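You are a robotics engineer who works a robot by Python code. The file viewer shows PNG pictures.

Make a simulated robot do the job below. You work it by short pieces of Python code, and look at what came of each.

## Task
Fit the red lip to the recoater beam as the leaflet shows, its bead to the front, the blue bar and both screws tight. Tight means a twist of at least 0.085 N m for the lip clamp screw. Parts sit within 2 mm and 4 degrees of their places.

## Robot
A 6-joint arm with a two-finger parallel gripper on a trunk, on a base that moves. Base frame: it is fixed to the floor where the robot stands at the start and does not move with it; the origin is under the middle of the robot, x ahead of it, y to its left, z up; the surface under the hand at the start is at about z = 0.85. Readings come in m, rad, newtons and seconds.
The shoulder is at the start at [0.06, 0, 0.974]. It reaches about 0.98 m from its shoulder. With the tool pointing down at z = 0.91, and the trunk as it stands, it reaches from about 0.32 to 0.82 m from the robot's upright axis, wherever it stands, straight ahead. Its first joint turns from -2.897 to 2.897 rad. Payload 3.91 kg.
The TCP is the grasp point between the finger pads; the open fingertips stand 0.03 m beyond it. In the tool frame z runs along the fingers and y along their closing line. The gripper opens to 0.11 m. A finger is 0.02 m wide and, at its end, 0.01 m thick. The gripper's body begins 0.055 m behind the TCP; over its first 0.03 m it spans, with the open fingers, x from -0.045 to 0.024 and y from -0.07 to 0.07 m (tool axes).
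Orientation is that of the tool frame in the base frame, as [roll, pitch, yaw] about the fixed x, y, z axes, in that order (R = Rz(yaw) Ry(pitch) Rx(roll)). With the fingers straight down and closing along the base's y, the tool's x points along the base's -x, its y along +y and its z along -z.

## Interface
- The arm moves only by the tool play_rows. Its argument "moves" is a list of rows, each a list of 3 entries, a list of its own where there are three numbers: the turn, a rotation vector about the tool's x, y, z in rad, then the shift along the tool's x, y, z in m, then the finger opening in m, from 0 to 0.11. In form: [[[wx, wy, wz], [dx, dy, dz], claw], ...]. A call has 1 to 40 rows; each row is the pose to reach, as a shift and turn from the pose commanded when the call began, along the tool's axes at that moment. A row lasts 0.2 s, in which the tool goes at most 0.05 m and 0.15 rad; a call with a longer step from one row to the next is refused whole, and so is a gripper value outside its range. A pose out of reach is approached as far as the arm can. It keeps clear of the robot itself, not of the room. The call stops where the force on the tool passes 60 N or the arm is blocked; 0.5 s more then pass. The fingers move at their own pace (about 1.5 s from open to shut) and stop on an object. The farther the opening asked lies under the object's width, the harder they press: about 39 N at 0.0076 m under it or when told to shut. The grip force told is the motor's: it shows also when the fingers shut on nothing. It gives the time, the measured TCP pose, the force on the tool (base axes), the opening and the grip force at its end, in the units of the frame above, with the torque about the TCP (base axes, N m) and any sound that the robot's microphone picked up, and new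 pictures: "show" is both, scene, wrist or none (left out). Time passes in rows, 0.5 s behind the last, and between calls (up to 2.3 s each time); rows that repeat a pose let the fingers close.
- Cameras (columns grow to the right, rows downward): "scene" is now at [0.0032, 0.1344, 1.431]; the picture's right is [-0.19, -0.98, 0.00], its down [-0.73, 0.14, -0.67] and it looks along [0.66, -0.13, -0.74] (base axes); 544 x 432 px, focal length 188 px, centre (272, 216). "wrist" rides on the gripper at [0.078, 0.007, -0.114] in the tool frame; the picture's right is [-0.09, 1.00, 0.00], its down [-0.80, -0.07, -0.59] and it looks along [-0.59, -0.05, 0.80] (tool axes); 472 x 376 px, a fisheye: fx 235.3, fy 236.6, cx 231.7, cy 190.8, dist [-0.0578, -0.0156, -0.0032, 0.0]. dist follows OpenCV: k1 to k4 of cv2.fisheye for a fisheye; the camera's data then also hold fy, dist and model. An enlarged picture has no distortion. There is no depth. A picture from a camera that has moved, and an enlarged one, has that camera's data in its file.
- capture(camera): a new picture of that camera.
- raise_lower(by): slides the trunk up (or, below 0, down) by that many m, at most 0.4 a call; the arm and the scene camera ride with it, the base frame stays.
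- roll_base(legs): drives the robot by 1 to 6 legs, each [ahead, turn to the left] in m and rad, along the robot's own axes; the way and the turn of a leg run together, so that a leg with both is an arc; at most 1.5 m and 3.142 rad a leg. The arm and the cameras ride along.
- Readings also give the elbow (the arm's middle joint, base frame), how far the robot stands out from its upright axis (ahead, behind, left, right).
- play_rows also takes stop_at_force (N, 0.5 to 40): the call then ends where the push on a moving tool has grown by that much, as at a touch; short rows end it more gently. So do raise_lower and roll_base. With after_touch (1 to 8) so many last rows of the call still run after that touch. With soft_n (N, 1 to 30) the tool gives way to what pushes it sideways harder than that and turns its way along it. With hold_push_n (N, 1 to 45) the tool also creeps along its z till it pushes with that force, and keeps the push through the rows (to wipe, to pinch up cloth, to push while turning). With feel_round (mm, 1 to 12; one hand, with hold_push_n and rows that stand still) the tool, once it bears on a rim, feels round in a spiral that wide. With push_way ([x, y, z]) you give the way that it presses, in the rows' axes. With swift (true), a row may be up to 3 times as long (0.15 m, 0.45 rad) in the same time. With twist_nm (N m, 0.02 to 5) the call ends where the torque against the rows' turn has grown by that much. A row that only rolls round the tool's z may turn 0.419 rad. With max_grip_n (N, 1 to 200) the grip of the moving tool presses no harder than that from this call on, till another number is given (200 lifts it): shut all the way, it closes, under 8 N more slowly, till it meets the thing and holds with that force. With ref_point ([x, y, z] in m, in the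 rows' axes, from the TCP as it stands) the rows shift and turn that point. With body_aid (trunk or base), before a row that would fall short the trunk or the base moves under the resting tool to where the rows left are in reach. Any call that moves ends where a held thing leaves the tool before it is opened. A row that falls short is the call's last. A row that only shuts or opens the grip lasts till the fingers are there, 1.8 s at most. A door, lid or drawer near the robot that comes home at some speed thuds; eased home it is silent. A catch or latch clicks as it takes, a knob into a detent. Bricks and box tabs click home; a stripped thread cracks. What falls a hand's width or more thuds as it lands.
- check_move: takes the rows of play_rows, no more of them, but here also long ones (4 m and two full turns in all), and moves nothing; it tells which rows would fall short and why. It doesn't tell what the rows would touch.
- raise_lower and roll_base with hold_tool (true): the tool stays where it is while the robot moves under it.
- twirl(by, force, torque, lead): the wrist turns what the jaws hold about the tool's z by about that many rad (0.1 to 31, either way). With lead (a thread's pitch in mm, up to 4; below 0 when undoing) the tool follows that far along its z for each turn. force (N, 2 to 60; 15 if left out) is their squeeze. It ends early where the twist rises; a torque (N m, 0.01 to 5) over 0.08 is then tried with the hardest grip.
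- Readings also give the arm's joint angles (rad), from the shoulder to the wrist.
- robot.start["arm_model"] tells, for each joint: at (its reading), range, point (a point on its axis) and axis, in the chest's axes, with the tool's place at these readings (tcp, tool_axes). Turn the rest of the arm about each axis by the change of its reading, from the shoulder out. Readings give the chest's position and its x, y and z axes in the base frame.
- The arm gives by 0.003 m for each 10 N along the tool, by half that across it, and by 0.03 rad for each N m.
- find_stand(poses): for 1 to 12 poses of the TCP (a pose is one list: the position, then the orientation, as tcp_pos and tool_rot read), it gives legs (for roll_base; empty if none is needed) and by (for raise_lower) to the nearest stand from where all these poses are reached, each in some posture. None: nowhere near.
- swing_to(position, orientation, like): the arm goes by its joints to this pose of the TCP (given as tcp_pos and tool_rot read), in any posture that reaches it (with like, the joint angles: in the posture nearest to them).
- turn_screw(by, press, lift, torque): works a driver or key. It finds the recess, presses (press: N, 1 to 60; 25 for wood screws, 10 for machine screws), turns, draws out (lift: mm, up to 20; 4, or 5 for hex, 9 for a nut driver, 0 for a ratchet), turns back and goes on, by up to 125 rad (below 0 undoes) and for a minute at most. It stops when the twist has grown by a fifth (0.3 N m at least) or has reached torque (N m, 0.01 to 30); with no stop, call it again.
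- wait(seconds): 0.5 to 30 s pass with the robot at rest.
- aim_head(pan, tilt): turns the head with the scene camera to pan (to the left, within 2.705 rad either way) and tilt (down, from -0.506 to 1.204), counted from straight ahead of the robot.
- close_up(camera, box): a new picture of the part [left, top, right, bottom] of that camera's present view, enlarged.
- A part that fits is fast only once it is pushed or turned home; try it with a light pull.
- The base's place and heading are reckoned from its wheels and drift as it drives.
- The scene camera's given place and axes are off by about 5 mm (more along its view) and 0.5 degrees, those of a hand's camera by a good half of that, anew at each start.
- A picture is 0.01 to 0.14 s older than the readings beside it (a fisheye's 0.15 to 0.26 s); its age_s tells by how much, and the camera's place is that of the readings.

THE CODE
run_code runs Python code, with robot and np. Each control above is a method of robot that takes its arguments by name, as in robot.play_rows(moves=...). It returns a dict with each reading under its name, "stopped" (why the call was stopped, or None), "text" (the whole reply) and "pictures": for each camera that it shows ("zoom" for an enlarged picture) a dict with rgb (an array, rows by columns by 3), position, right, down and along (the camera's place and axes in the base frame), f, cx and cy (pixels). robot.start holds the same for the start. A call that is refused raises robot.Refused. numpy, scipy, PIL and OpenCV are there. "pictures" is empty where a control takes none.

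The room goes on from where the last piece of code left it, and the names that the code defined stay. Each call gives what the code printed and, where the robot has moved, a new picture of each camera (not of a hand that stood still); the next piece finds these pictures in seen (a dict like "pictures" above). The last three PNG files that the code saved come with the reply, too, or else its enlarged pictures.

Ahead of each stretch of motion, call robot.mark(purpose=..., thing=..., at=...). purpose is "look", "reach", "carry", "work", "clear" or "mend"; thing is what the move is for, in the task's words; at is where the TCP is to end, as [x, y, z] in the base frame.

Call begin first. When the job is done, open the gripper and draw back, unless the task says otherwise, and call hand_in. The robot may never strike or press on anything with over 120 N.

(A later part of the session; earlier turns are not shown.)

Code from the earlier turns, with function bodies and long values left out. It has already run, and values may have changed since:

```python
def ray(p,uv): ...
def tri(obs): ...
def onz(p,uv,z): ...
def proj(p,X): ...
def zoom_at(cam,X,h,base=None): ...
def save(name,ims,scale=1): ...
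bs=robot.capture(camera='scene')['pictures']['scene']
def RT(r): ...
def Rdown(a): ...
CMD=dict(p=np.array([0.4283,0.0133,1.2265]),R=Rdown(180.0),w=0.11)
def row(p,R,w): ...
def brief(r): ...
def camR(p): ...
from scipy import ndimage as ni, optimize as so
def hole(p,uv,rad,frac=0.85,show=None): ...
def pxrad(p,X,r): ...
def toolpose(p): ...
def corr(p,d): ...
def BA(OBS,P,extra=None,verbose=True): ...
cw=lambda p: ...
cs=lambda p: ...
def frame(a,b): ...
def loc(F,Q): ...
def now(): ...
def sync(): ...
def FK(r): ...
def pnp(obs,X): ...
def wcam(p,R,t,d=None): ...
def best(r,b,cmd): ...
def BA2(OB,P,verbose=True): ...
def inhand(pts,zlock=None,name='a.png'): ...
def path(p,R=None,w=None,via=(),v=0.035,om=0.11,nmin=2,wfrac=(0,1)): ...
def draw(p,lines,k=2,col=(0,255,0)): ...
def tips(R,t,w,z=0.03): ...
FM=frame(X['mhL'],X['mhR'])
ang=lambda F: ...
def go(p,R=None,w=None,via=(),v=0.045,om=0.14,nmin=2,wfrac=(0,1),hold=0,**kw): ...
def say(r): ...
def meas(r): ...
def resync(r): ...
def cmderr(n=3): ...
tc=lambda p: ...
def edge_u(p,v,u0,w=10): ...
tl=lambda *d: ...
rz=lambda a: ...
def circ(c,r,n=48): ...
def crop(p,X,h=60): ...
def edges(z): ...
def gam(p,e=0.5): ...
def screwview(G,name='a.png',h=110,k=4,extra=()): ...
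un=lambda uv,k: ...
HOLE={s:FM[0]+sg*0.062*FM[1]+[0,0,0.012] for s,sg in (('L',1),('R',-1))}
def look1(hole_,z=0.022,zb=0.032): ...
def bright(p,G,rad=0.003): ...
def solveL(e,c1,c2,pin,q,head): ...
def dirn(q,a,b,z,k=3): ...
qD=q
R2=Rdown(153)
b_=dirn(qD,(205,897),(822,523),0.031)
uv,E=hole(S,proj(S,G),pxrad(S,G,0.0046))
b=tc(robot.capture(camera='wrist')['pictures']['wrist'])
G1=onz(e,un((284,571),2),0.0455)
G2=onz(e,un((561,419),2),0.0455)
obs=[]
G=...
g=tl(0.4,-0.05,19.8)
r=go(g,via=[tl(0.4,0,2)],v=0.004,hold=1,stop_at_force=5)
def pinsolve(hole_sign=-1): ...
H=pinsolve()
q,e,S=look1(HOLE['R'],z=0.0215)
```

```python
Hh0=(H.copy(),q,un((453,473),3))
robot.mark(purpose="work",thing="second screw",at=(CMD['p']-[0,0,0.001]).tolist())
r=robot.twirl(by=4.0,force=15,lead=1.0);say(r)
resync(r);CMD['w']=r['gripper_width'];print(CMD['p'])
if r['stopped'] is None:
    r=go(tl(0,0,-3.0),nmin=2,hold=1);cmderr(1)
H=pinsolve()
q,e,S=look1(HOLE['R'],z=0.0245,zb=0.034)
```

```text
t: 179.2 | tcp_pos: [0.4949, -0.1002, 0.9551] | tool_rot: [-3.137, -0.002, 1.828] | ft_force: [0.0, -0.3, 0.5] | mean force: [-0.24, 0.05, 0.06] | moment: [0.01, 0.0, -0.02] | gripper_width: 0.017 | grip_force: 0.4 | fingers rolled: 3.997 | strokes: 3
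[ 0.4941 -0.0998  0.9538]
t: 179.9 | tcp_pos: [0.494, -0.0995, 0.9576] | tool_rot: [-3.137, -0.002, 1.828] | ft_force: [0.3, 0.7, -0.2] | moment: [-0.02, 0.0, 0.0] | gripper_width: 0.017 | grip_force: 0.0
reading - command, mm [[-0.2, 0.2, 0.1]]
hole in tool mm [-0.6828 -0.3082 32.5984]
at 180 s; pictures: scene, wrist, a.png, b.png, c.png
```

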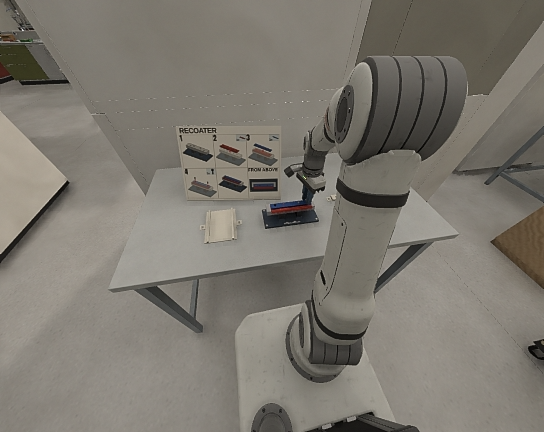

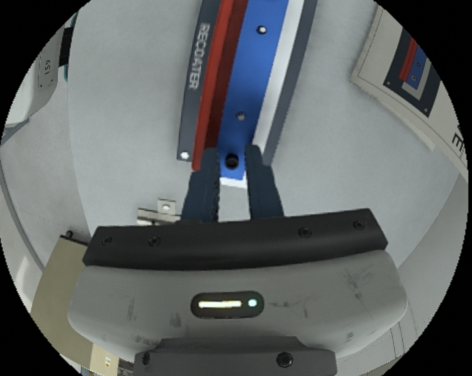

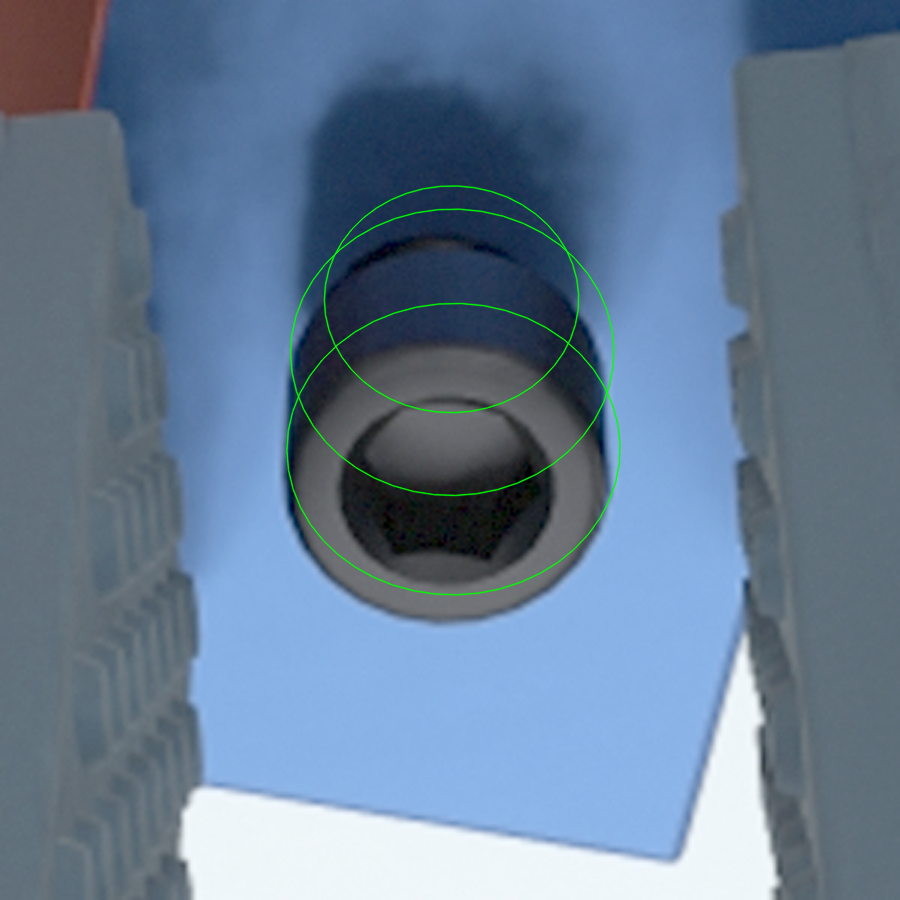

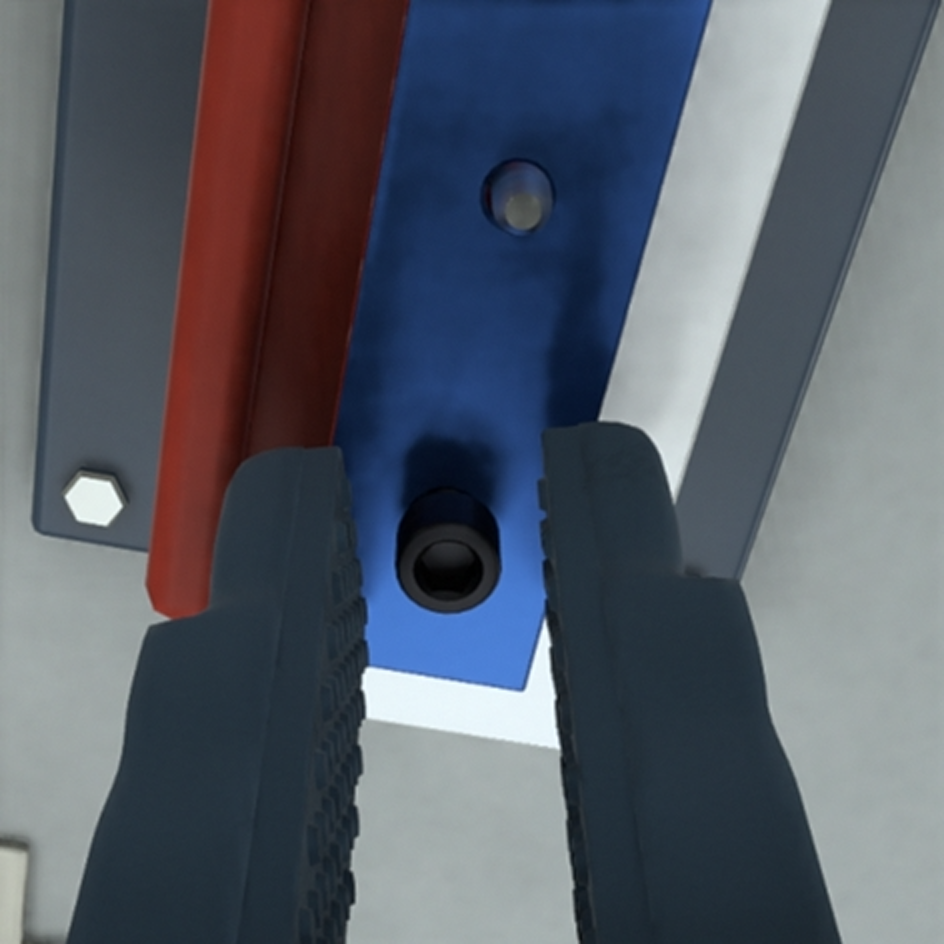

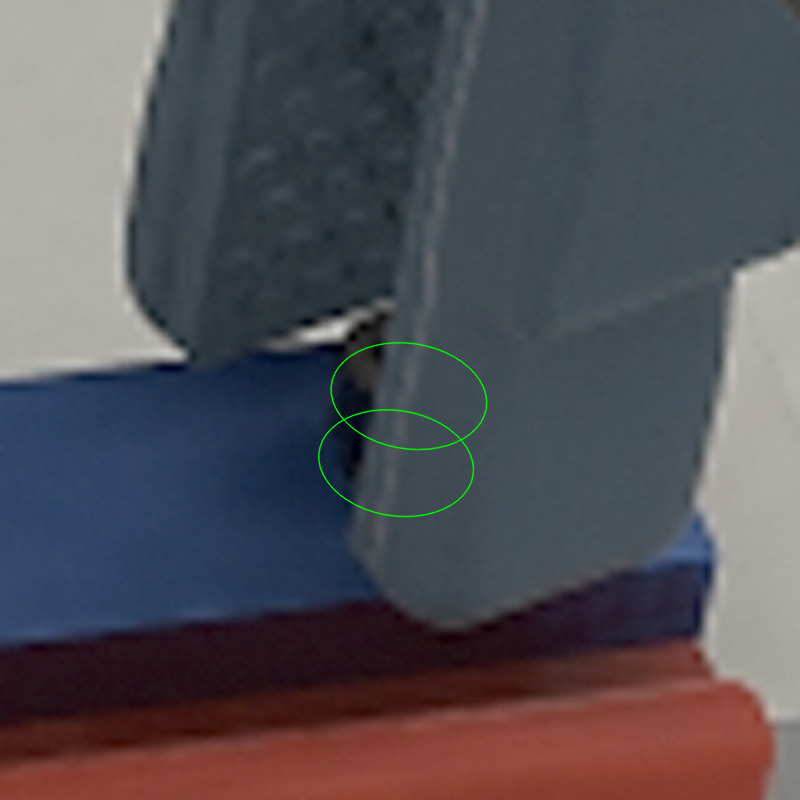

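```python
robot.mark(purpose="work",thing="second screw",at=(CMD['p']-[0,0,0.003]).tolist())
r=robot.twirl(by=30,force=15,torque=0.15,lead=0.7);say(r)
resync(r);CMD['w']=r['gripper_width'];print(CMD['p'],r['joint angles'])
try:H=pinsolve()
except Exception as ex:print(ex)
q,e,S=look1(HOLE['R'],z=0.025,zb=0.031);qA=q
```

```text
t: 254.4 | tcp_pos: [0.4949, -0.1004, 0.9542] | tool_rot: [3.134, 0.009, -2.445] | ft_force: [-0.4, 0.2, -0.4] | mean force: [0.05, 0.3, 0.17] | moment: [-0.04, -0.01, 0.01] | gripper_width: 0.0363 | grip_force: 0.0 | fingers rolled: 23.161 | strokes: 13
[ 0.4946 -0.1     0.9538] [0.232, 0.232, 0.0, 1.993, 0.014, 0.913, -0.937]
hole in tool mm [-5.3883  0.5088 39.9864]
at 254 s; pictures: scene, wrist, a.png, b.png, c.png
```

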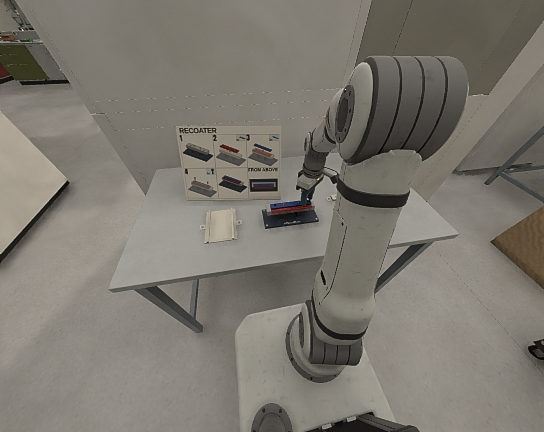

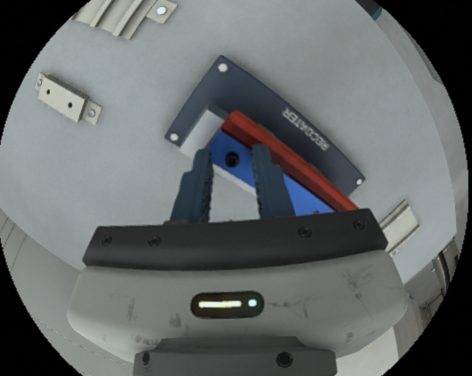

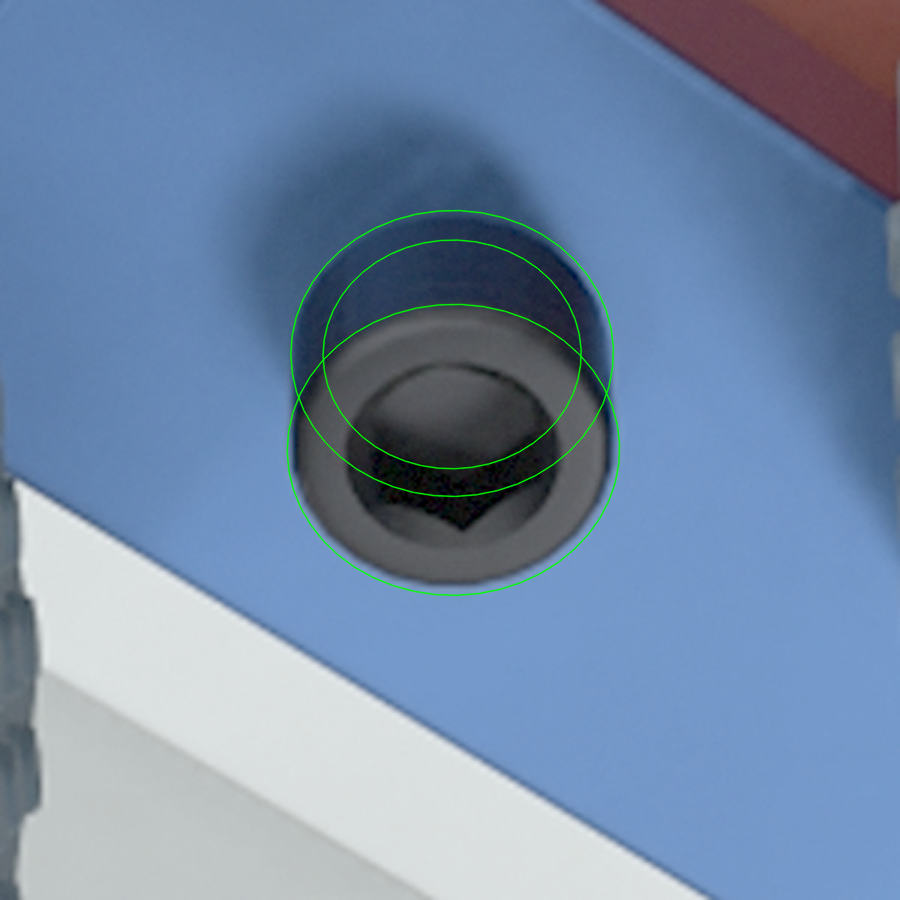

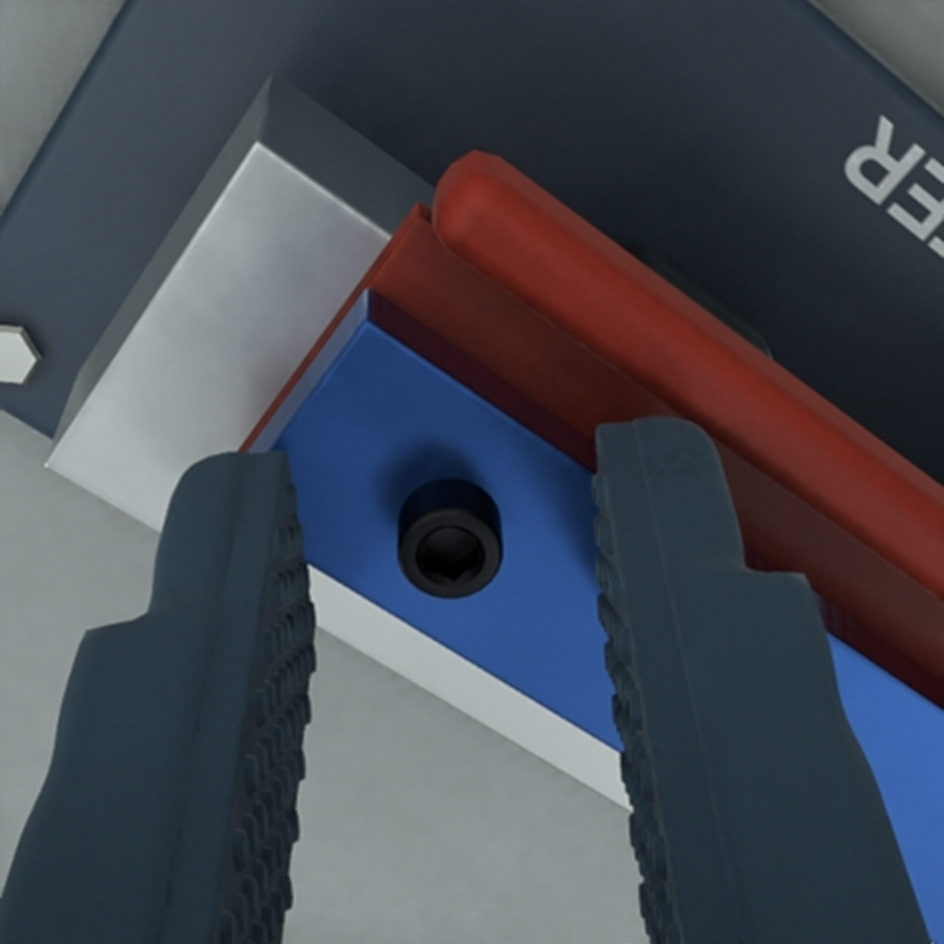

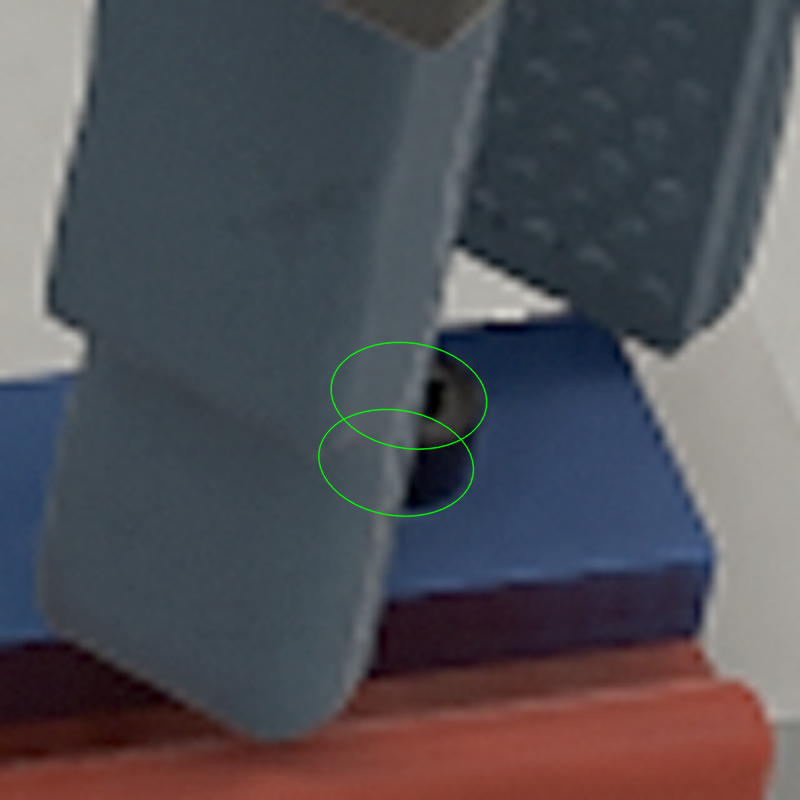

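```python
print(r['stopped'])
b_=dirn(qA,(20,481),(705,895),0.031);print('hex before',[(dirn(qA,a,b,0.0255)+o-b_)%60 for a,b,o in (((379,500),(463,531),0),((463,531),(532,483),0),((379,500),(532,483),30))])
robot.mark(purpose="work",thing="second screw",at=CMD['p'].tolist())
rows=[[[0,0,0],[0,0,0],0.0]]*2+[[[0,0,a],[0,0,0],0.0] for a in np.arange(1,29)*0.1]
r=robot.play_rows(moves=rows,twist_nm=0.11,max_grip_n=200);say(r)
resync(r);CMD['w']=0.0
q,e,S=look1(HOLE['R'],z=0.025,zb=0.031);qB=q
```

```text
None
hex before [np.float64(47.446422650251705), np.float64(45.54158210814029), np.float64(47.14727578047895)]
t: 256.3 | tcp_pos: [0.4947, -0.1005, 0.9541] | tool_rot: [-3.14, 0.016, -2.5] | ft_force: [0.1, -0.1, 1.1] | moment: [-0.03, -0.03, -0.01] | gripper_width: 0.0083 | grip_force: 39.2 | stopped in row 4: the torque grew by the amount asked; the commanded pose is now the measured one
at 256 s; pictures: scene, wrist, a.png, b.png, c.png
```

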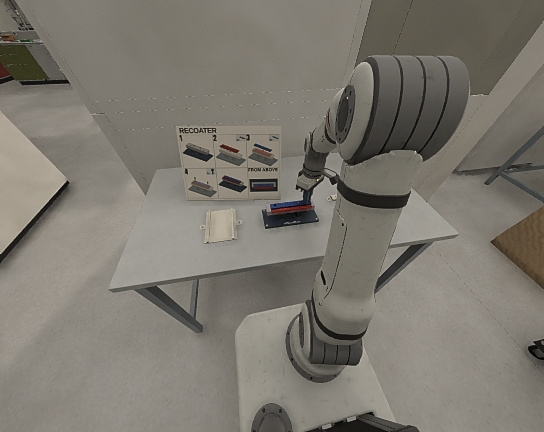

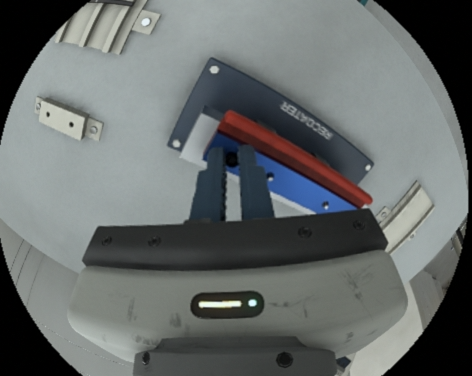

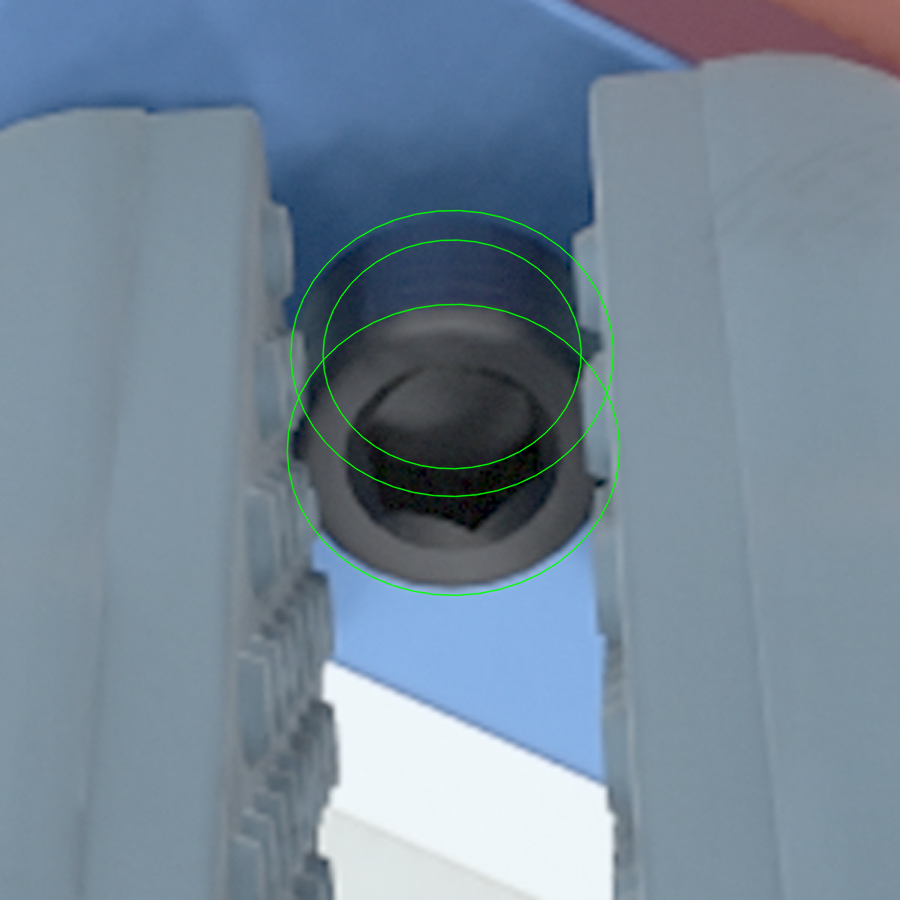

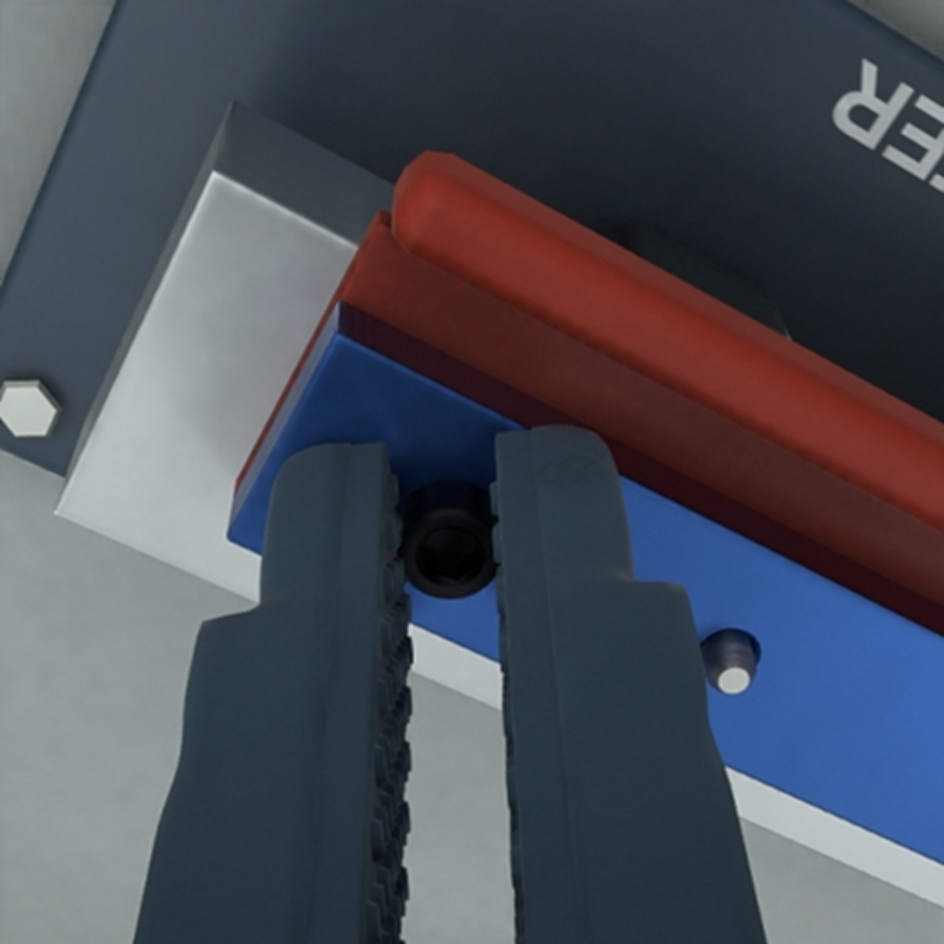

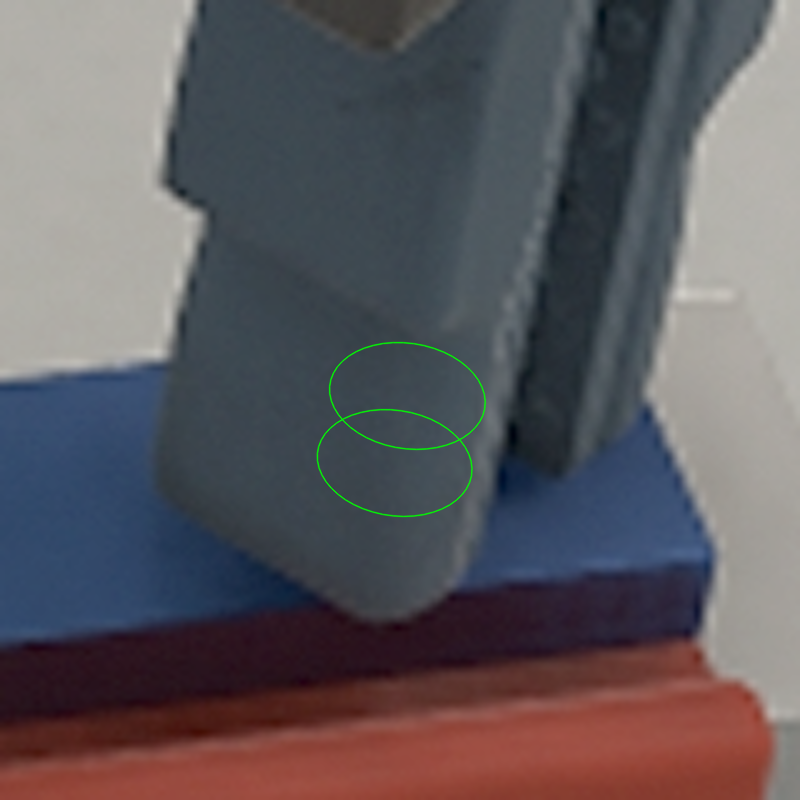

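```python
b_=dirn(qB,(330,660),(603,783),0.031);print('hex',(dirn(qB,(386,506),(473,531),0.0255)-b_)%60)
robot.mark(purpose="work",thing="second screw",at=CMD['p'].tolist())
FIN=((0.06,0),(0.16,0),(0.26,0),(0.36,0),(0.46,0),(0.55,0.022),(0.62,0.022),(0.66,0.022))
r=robot.play_rows(moves=[[[0,0,a],[0,0,0],w] for a,w in FIN]);say(r);CMD.update(R=rz(np.degrees(0.66)),w=0.022)
H=pinsolve()
q,e,S=look1(HOLE['R'],z=0.025,zb=0.031);qC=q
```

```text
hex 50.308699635427274
t: 258.3 | tcp_pos: [0.4946, -0.1012, 0.9531] | tool_rot: [3.132, 0.011, 3.128] | ft_force: [-0.8, 0.5, 1.0] | moment: [0.02, 0.03, -0.04] | gripper_width: 0.0217 | grip_force: 0.1
hole in tool mm [-1.4953  0.2996 32.0057]
at 258 s; pictures: scene, wrist, a.png, b.png, c.png
```

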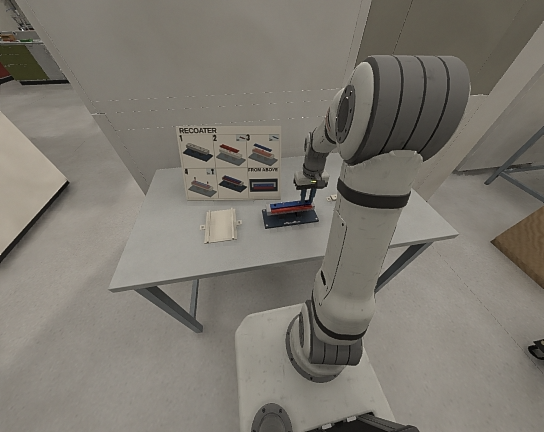

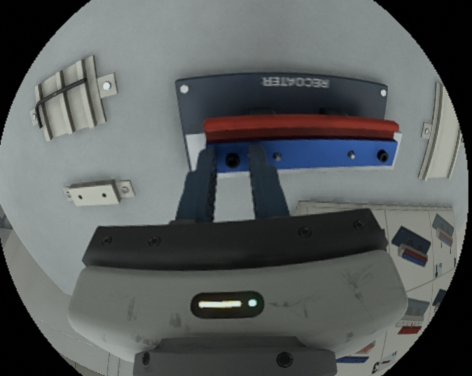

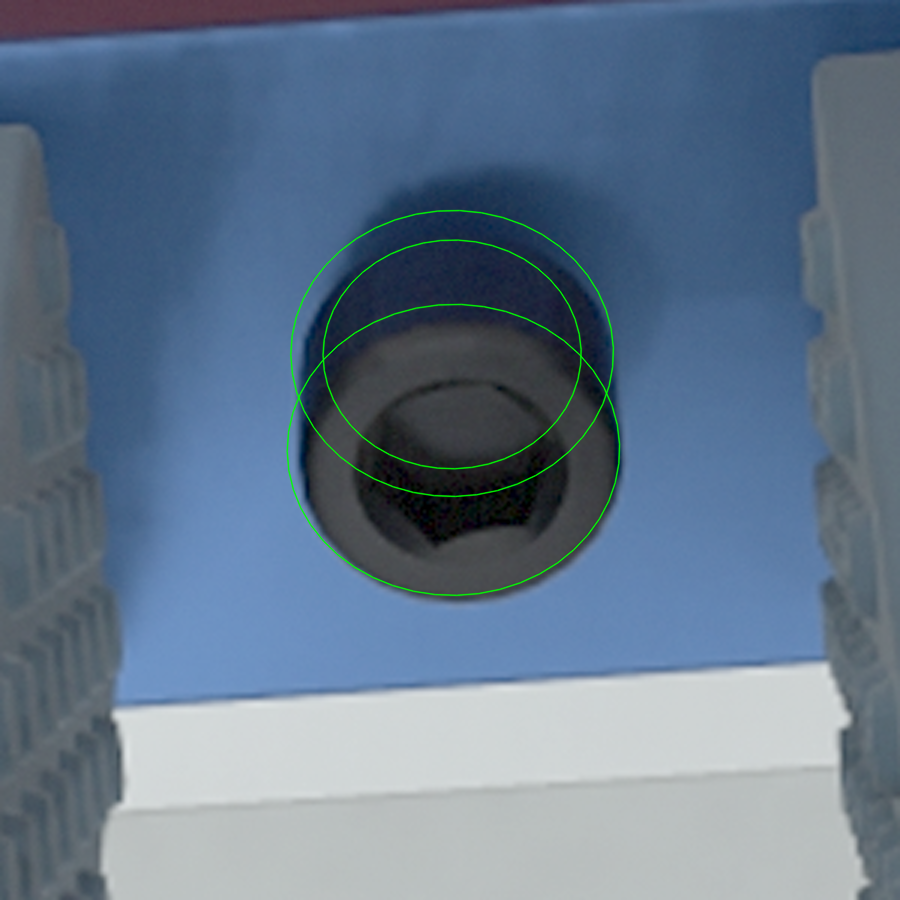

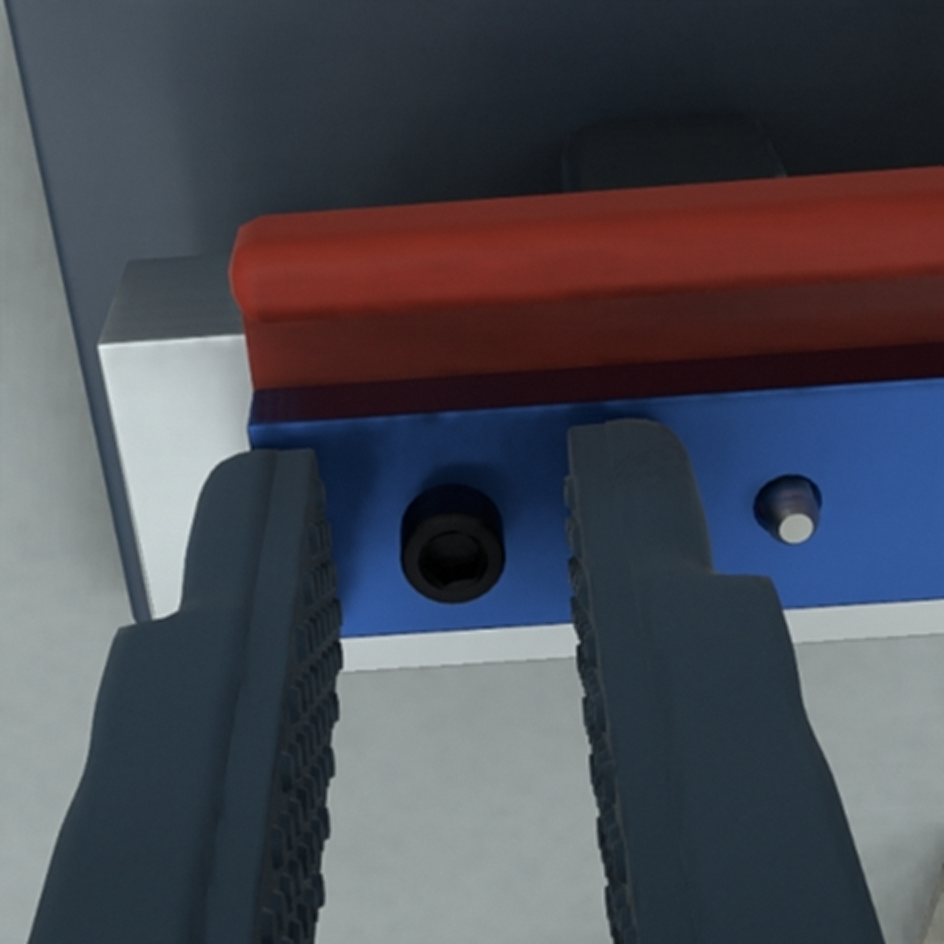

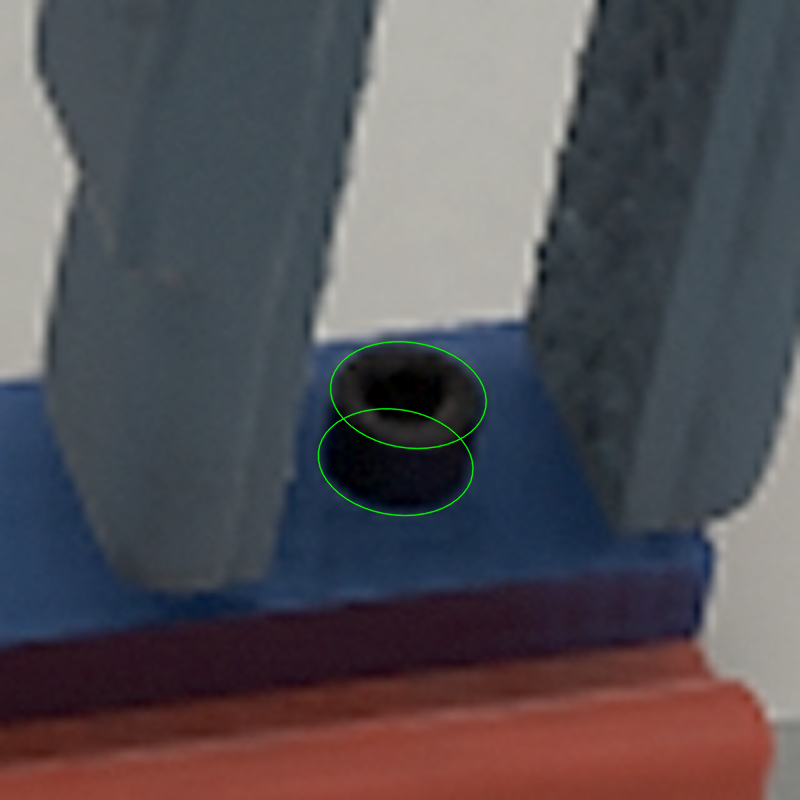

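```python
b_=dirn(qC,(120,707),(826,660),0.031);print('hex R',(dirn(qC,(434,545),(526,528),0.0255)-b_)%60)
g=np.array([0.4974,0.0241,0.9540]);print(CMD['p'])
via=[CMD['p']+[0,0,0.03],CMD['p']+[0,0.005,0.035],g+[0,-0.005,0.035],g+[0,0,0.03]]
rows,*_=path(g,Rdown(180),via=via,v=0.03);print(np.array([CMD['p']+CMD['R']@q_[1] for q_ in rows]))
robot.mark(purpose="reach",thing="first screw",at=g.tolist())
r=go(g,Rdown(180),via=via,v=0.03,hold=1);cmderr(1)
H=pinsolve(1)
q,e,S=look1(HOLE['L'],z=0.025,zb=0.031);qA=q
```

```text
hex R 52.410747989497935
[ 0.494  -0.1003  0.9537]
[[ 0.494  -0.1003  0.955 ]
 [ 0.494  -0.0998  0.9629]
 [ 0.4942 -0.0906  0.9763]
 [ 0.4948 -0.0672  0.9832]
 [ 0.4957 -0.0382  0.9851]
 [ 0.4965 -0.0091  0.9833]
 [ 0.4972  0.0144  0.9765]
 [ 0.4974  0.0236  0.9632]
 [ 0.4974  0.0241  0.9554]
 [ 0.4974  0.0241  0.954 ]]
t: 260.6 | tcp_pos: [0.4977, 0.0232, 0.9532] | tool_rot: [-3.142, -0.005, 3.135] | ft_force: [-0.2, -0.3, 0.5] | moment: [0.01, -0.01, -0.01] | gripper_width: 0.0217 | grip_force: 0.1
reading - command, mm [[-0.4, -1.0, -1.0]]
hole in tool mm [-0.2734  0.5361 32.5589]
at 261 s; pictures: scene, wrist, a.png, b.png, c.png
```

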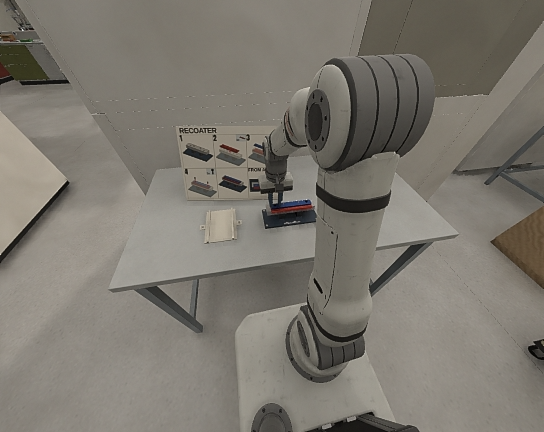

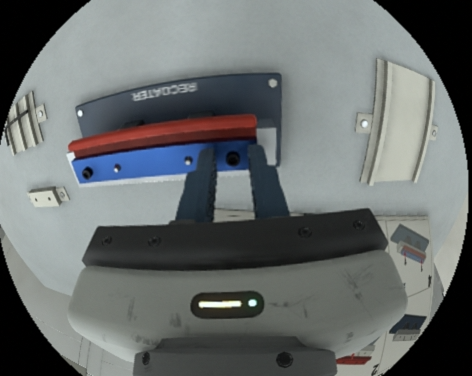

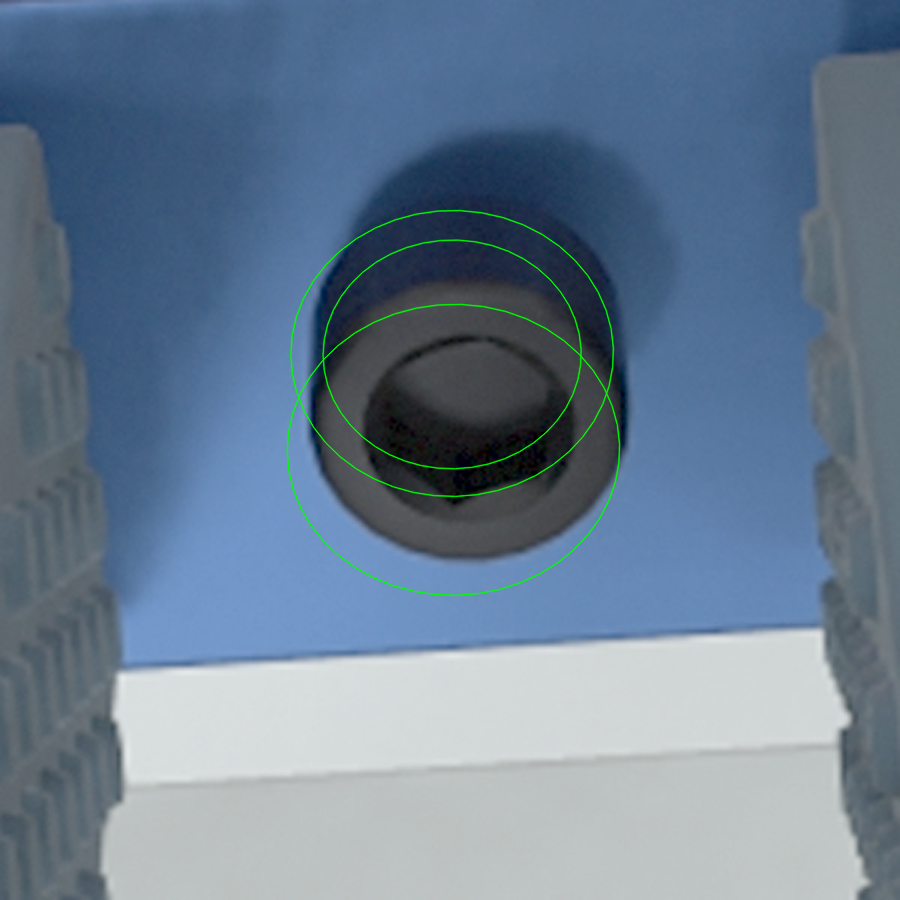

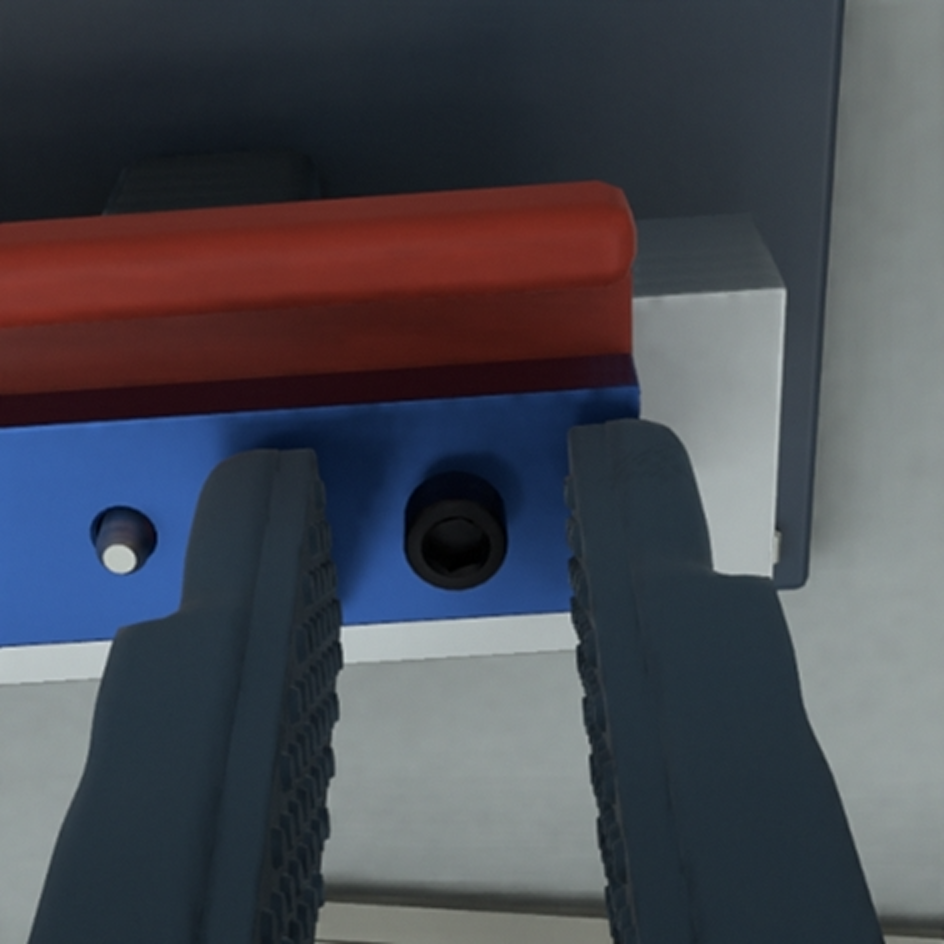

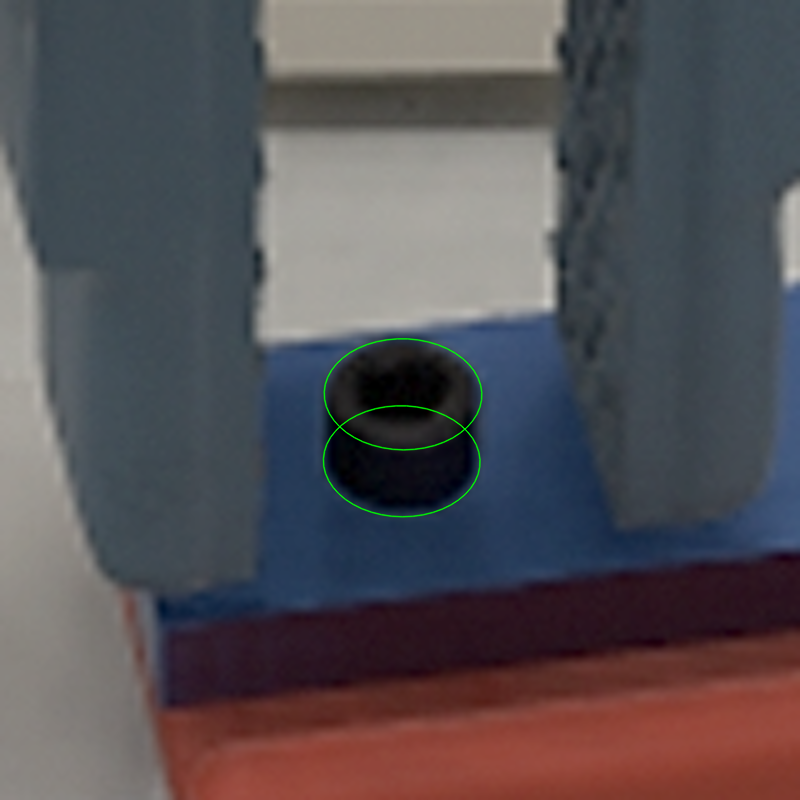

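```python
b_=dirn(qA,(122,670),(822,628),0.031);print('hex L before',(dirn(qA,(454,505),(540,478),0.026)-b_)%60)
robot.mark(purpose="work",thing="first screw",at=CMD['p'].tolist())
d=[0.0002,0.0005,0.0005]
r=robot.play_rows(moves=[[[0,0,0],d,0.0]]*3+[[[0,0,a],d,w] for a,w in FIN]);say(r);CMD.update(p=tl(*(np.array(d)*1000)),R=rz(np.degrees(0.66)),w=0.022)
q,e,S=look1(HOLE['L'],z=0.025,zb=0.031);qB=q
```

```text
hex L before 44.131577213875815
t: 263.7 | tcp_pos: [0.4962, 0.0241, 0.9542] | tool_rot: [-3.137, -0.006, 2.479] | ft_force: [0.6, -0.4, -0.1] | moment: [-0.02, 0.02, 0.0] | gripper_width: 0.0224 | grip_force: 0.1
at 264 s; pictures: scene, wrist, a.png, b.png, c.png
```

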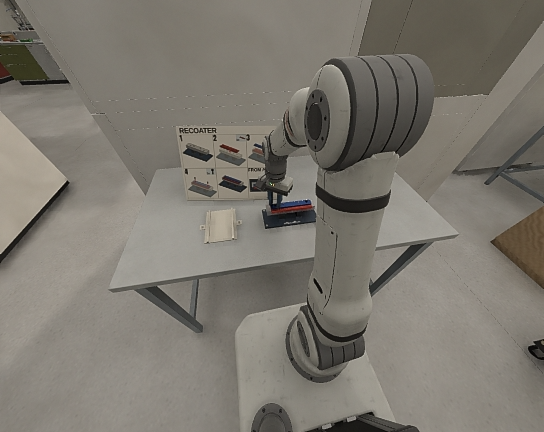

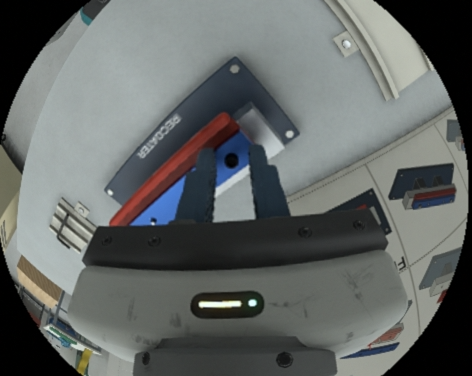

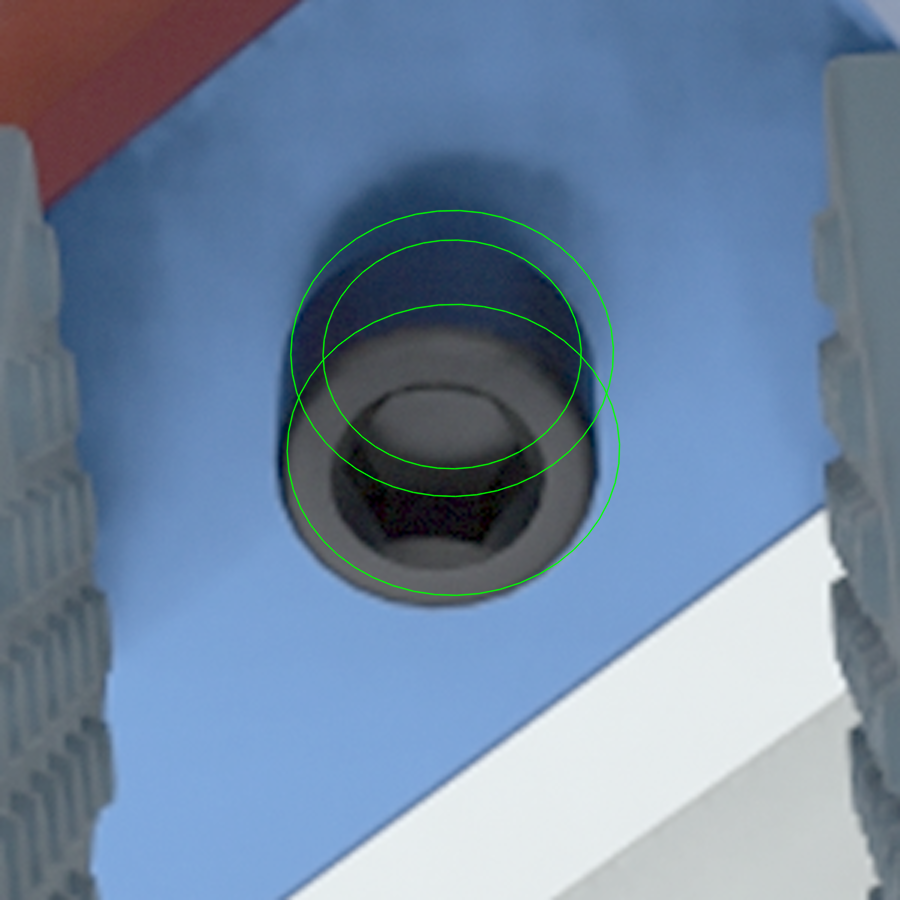

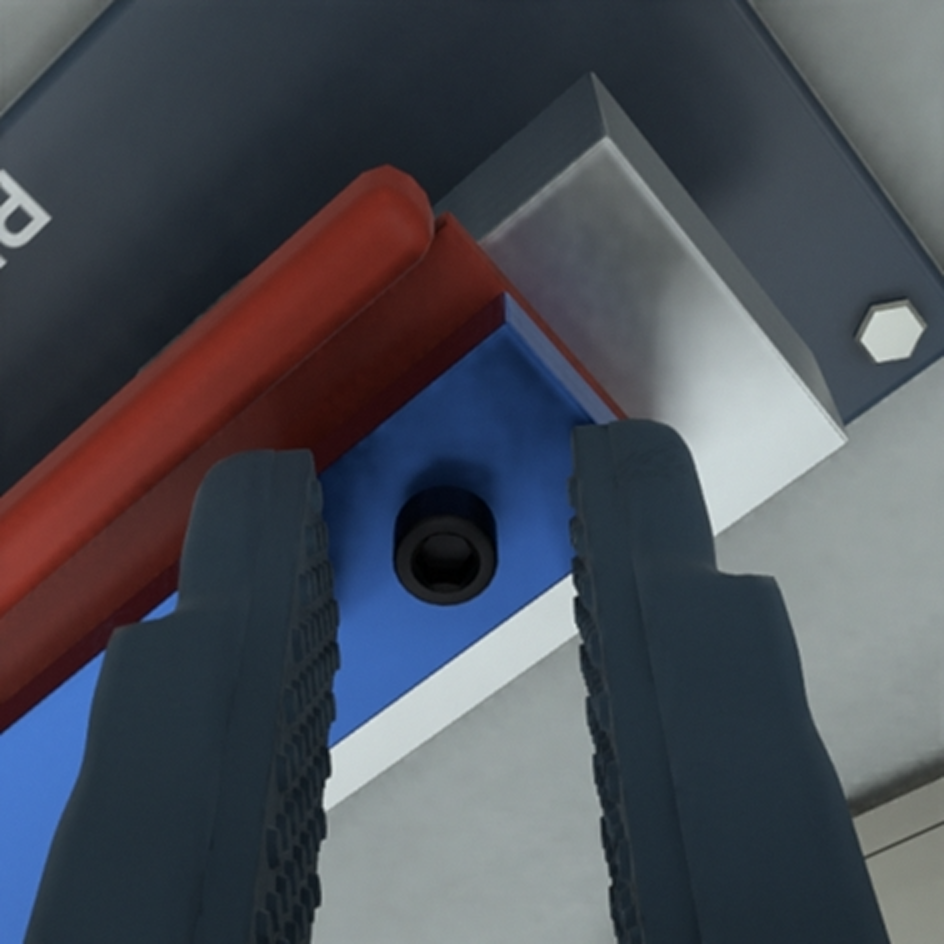

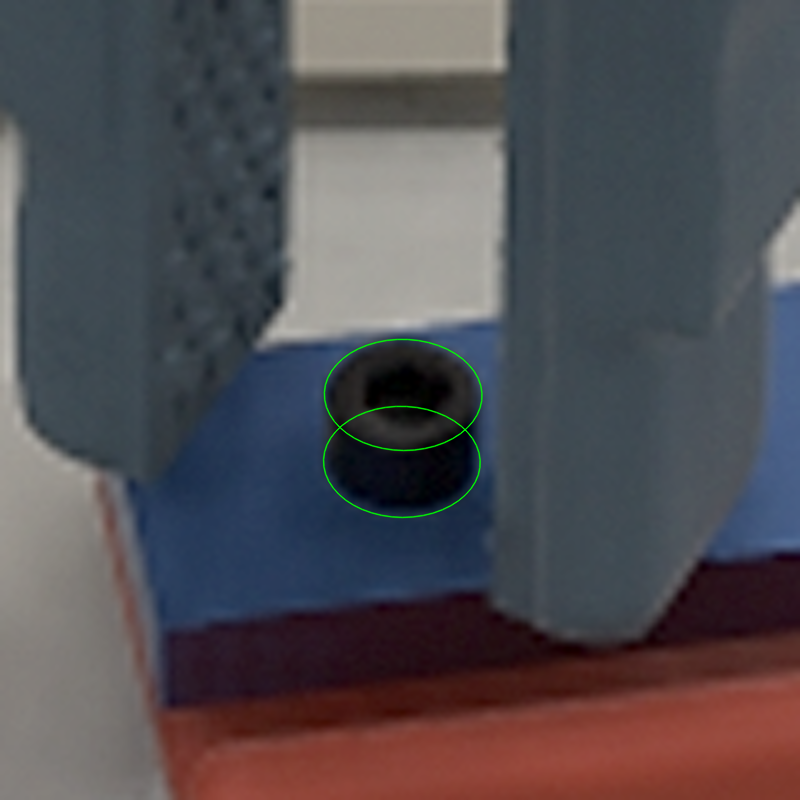

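```python
b_=dirn(qB,(286,897),(822,506),0.031);print('hex L after',(dirn(qB,(387,541),(482,544),0.0255)-b_)%60)
g=CMD['p']+[-0.03,0,0.15]
robot.mark(purpose="clear",thing="recoater beam",at=g.tolist())
r=go(g,w=0.11,via=[CMD['p']+[0,0,0.07]],wfrac=(0.4,1),v=0.04)
S=cs(zoom_at('scene',FM[0]+[0,0,0.01],18,bs))
P=lambda a,n,z:FM[0]+a*FM[1]+n*FM[2]+[0,0,z]
rect=lambda n0,n1,z:[P(.08,n0,z),P(-.08,n0,z),P(-.08,n1,z),P(.08,n1,z),P(.08,n0,z)]
save('a.png',[draw(S,[rect(-.012,.012,.012),[P(.08,.012,.004),P(.08,-.02,.004)],[P(-.08,-.012,.004),P(-.08,-.02,.004)],circ(P(.062,0,.018),.0048),circ(P(-.062,0,.018),.0048)],2)])
save('b.png',[robot.close_up(camera='scene',box=[170,120,390,260])['pictures']['zoom']],2)
b=robot.capture(camera='wrist')['pictures']['wrist']
save('c.png',[zoom_at('wrist',FM[0],85,b)],2)
```

```text
hex L after 43.19863089604493
t: 265.7 | tcp_pos: [0.467, 0.0235, 1.1048] | tool_rot: [-3.14, -0.007, 2.479] | ft_force: [0.3, -0.1, -0.9] | moment: [-0.02, 0.02, 0.0] | gripper_width: 0.1098 | grip_force: 0.1
at 266 s; pictures: scene, wrist, a.png, b.png, c.png
```

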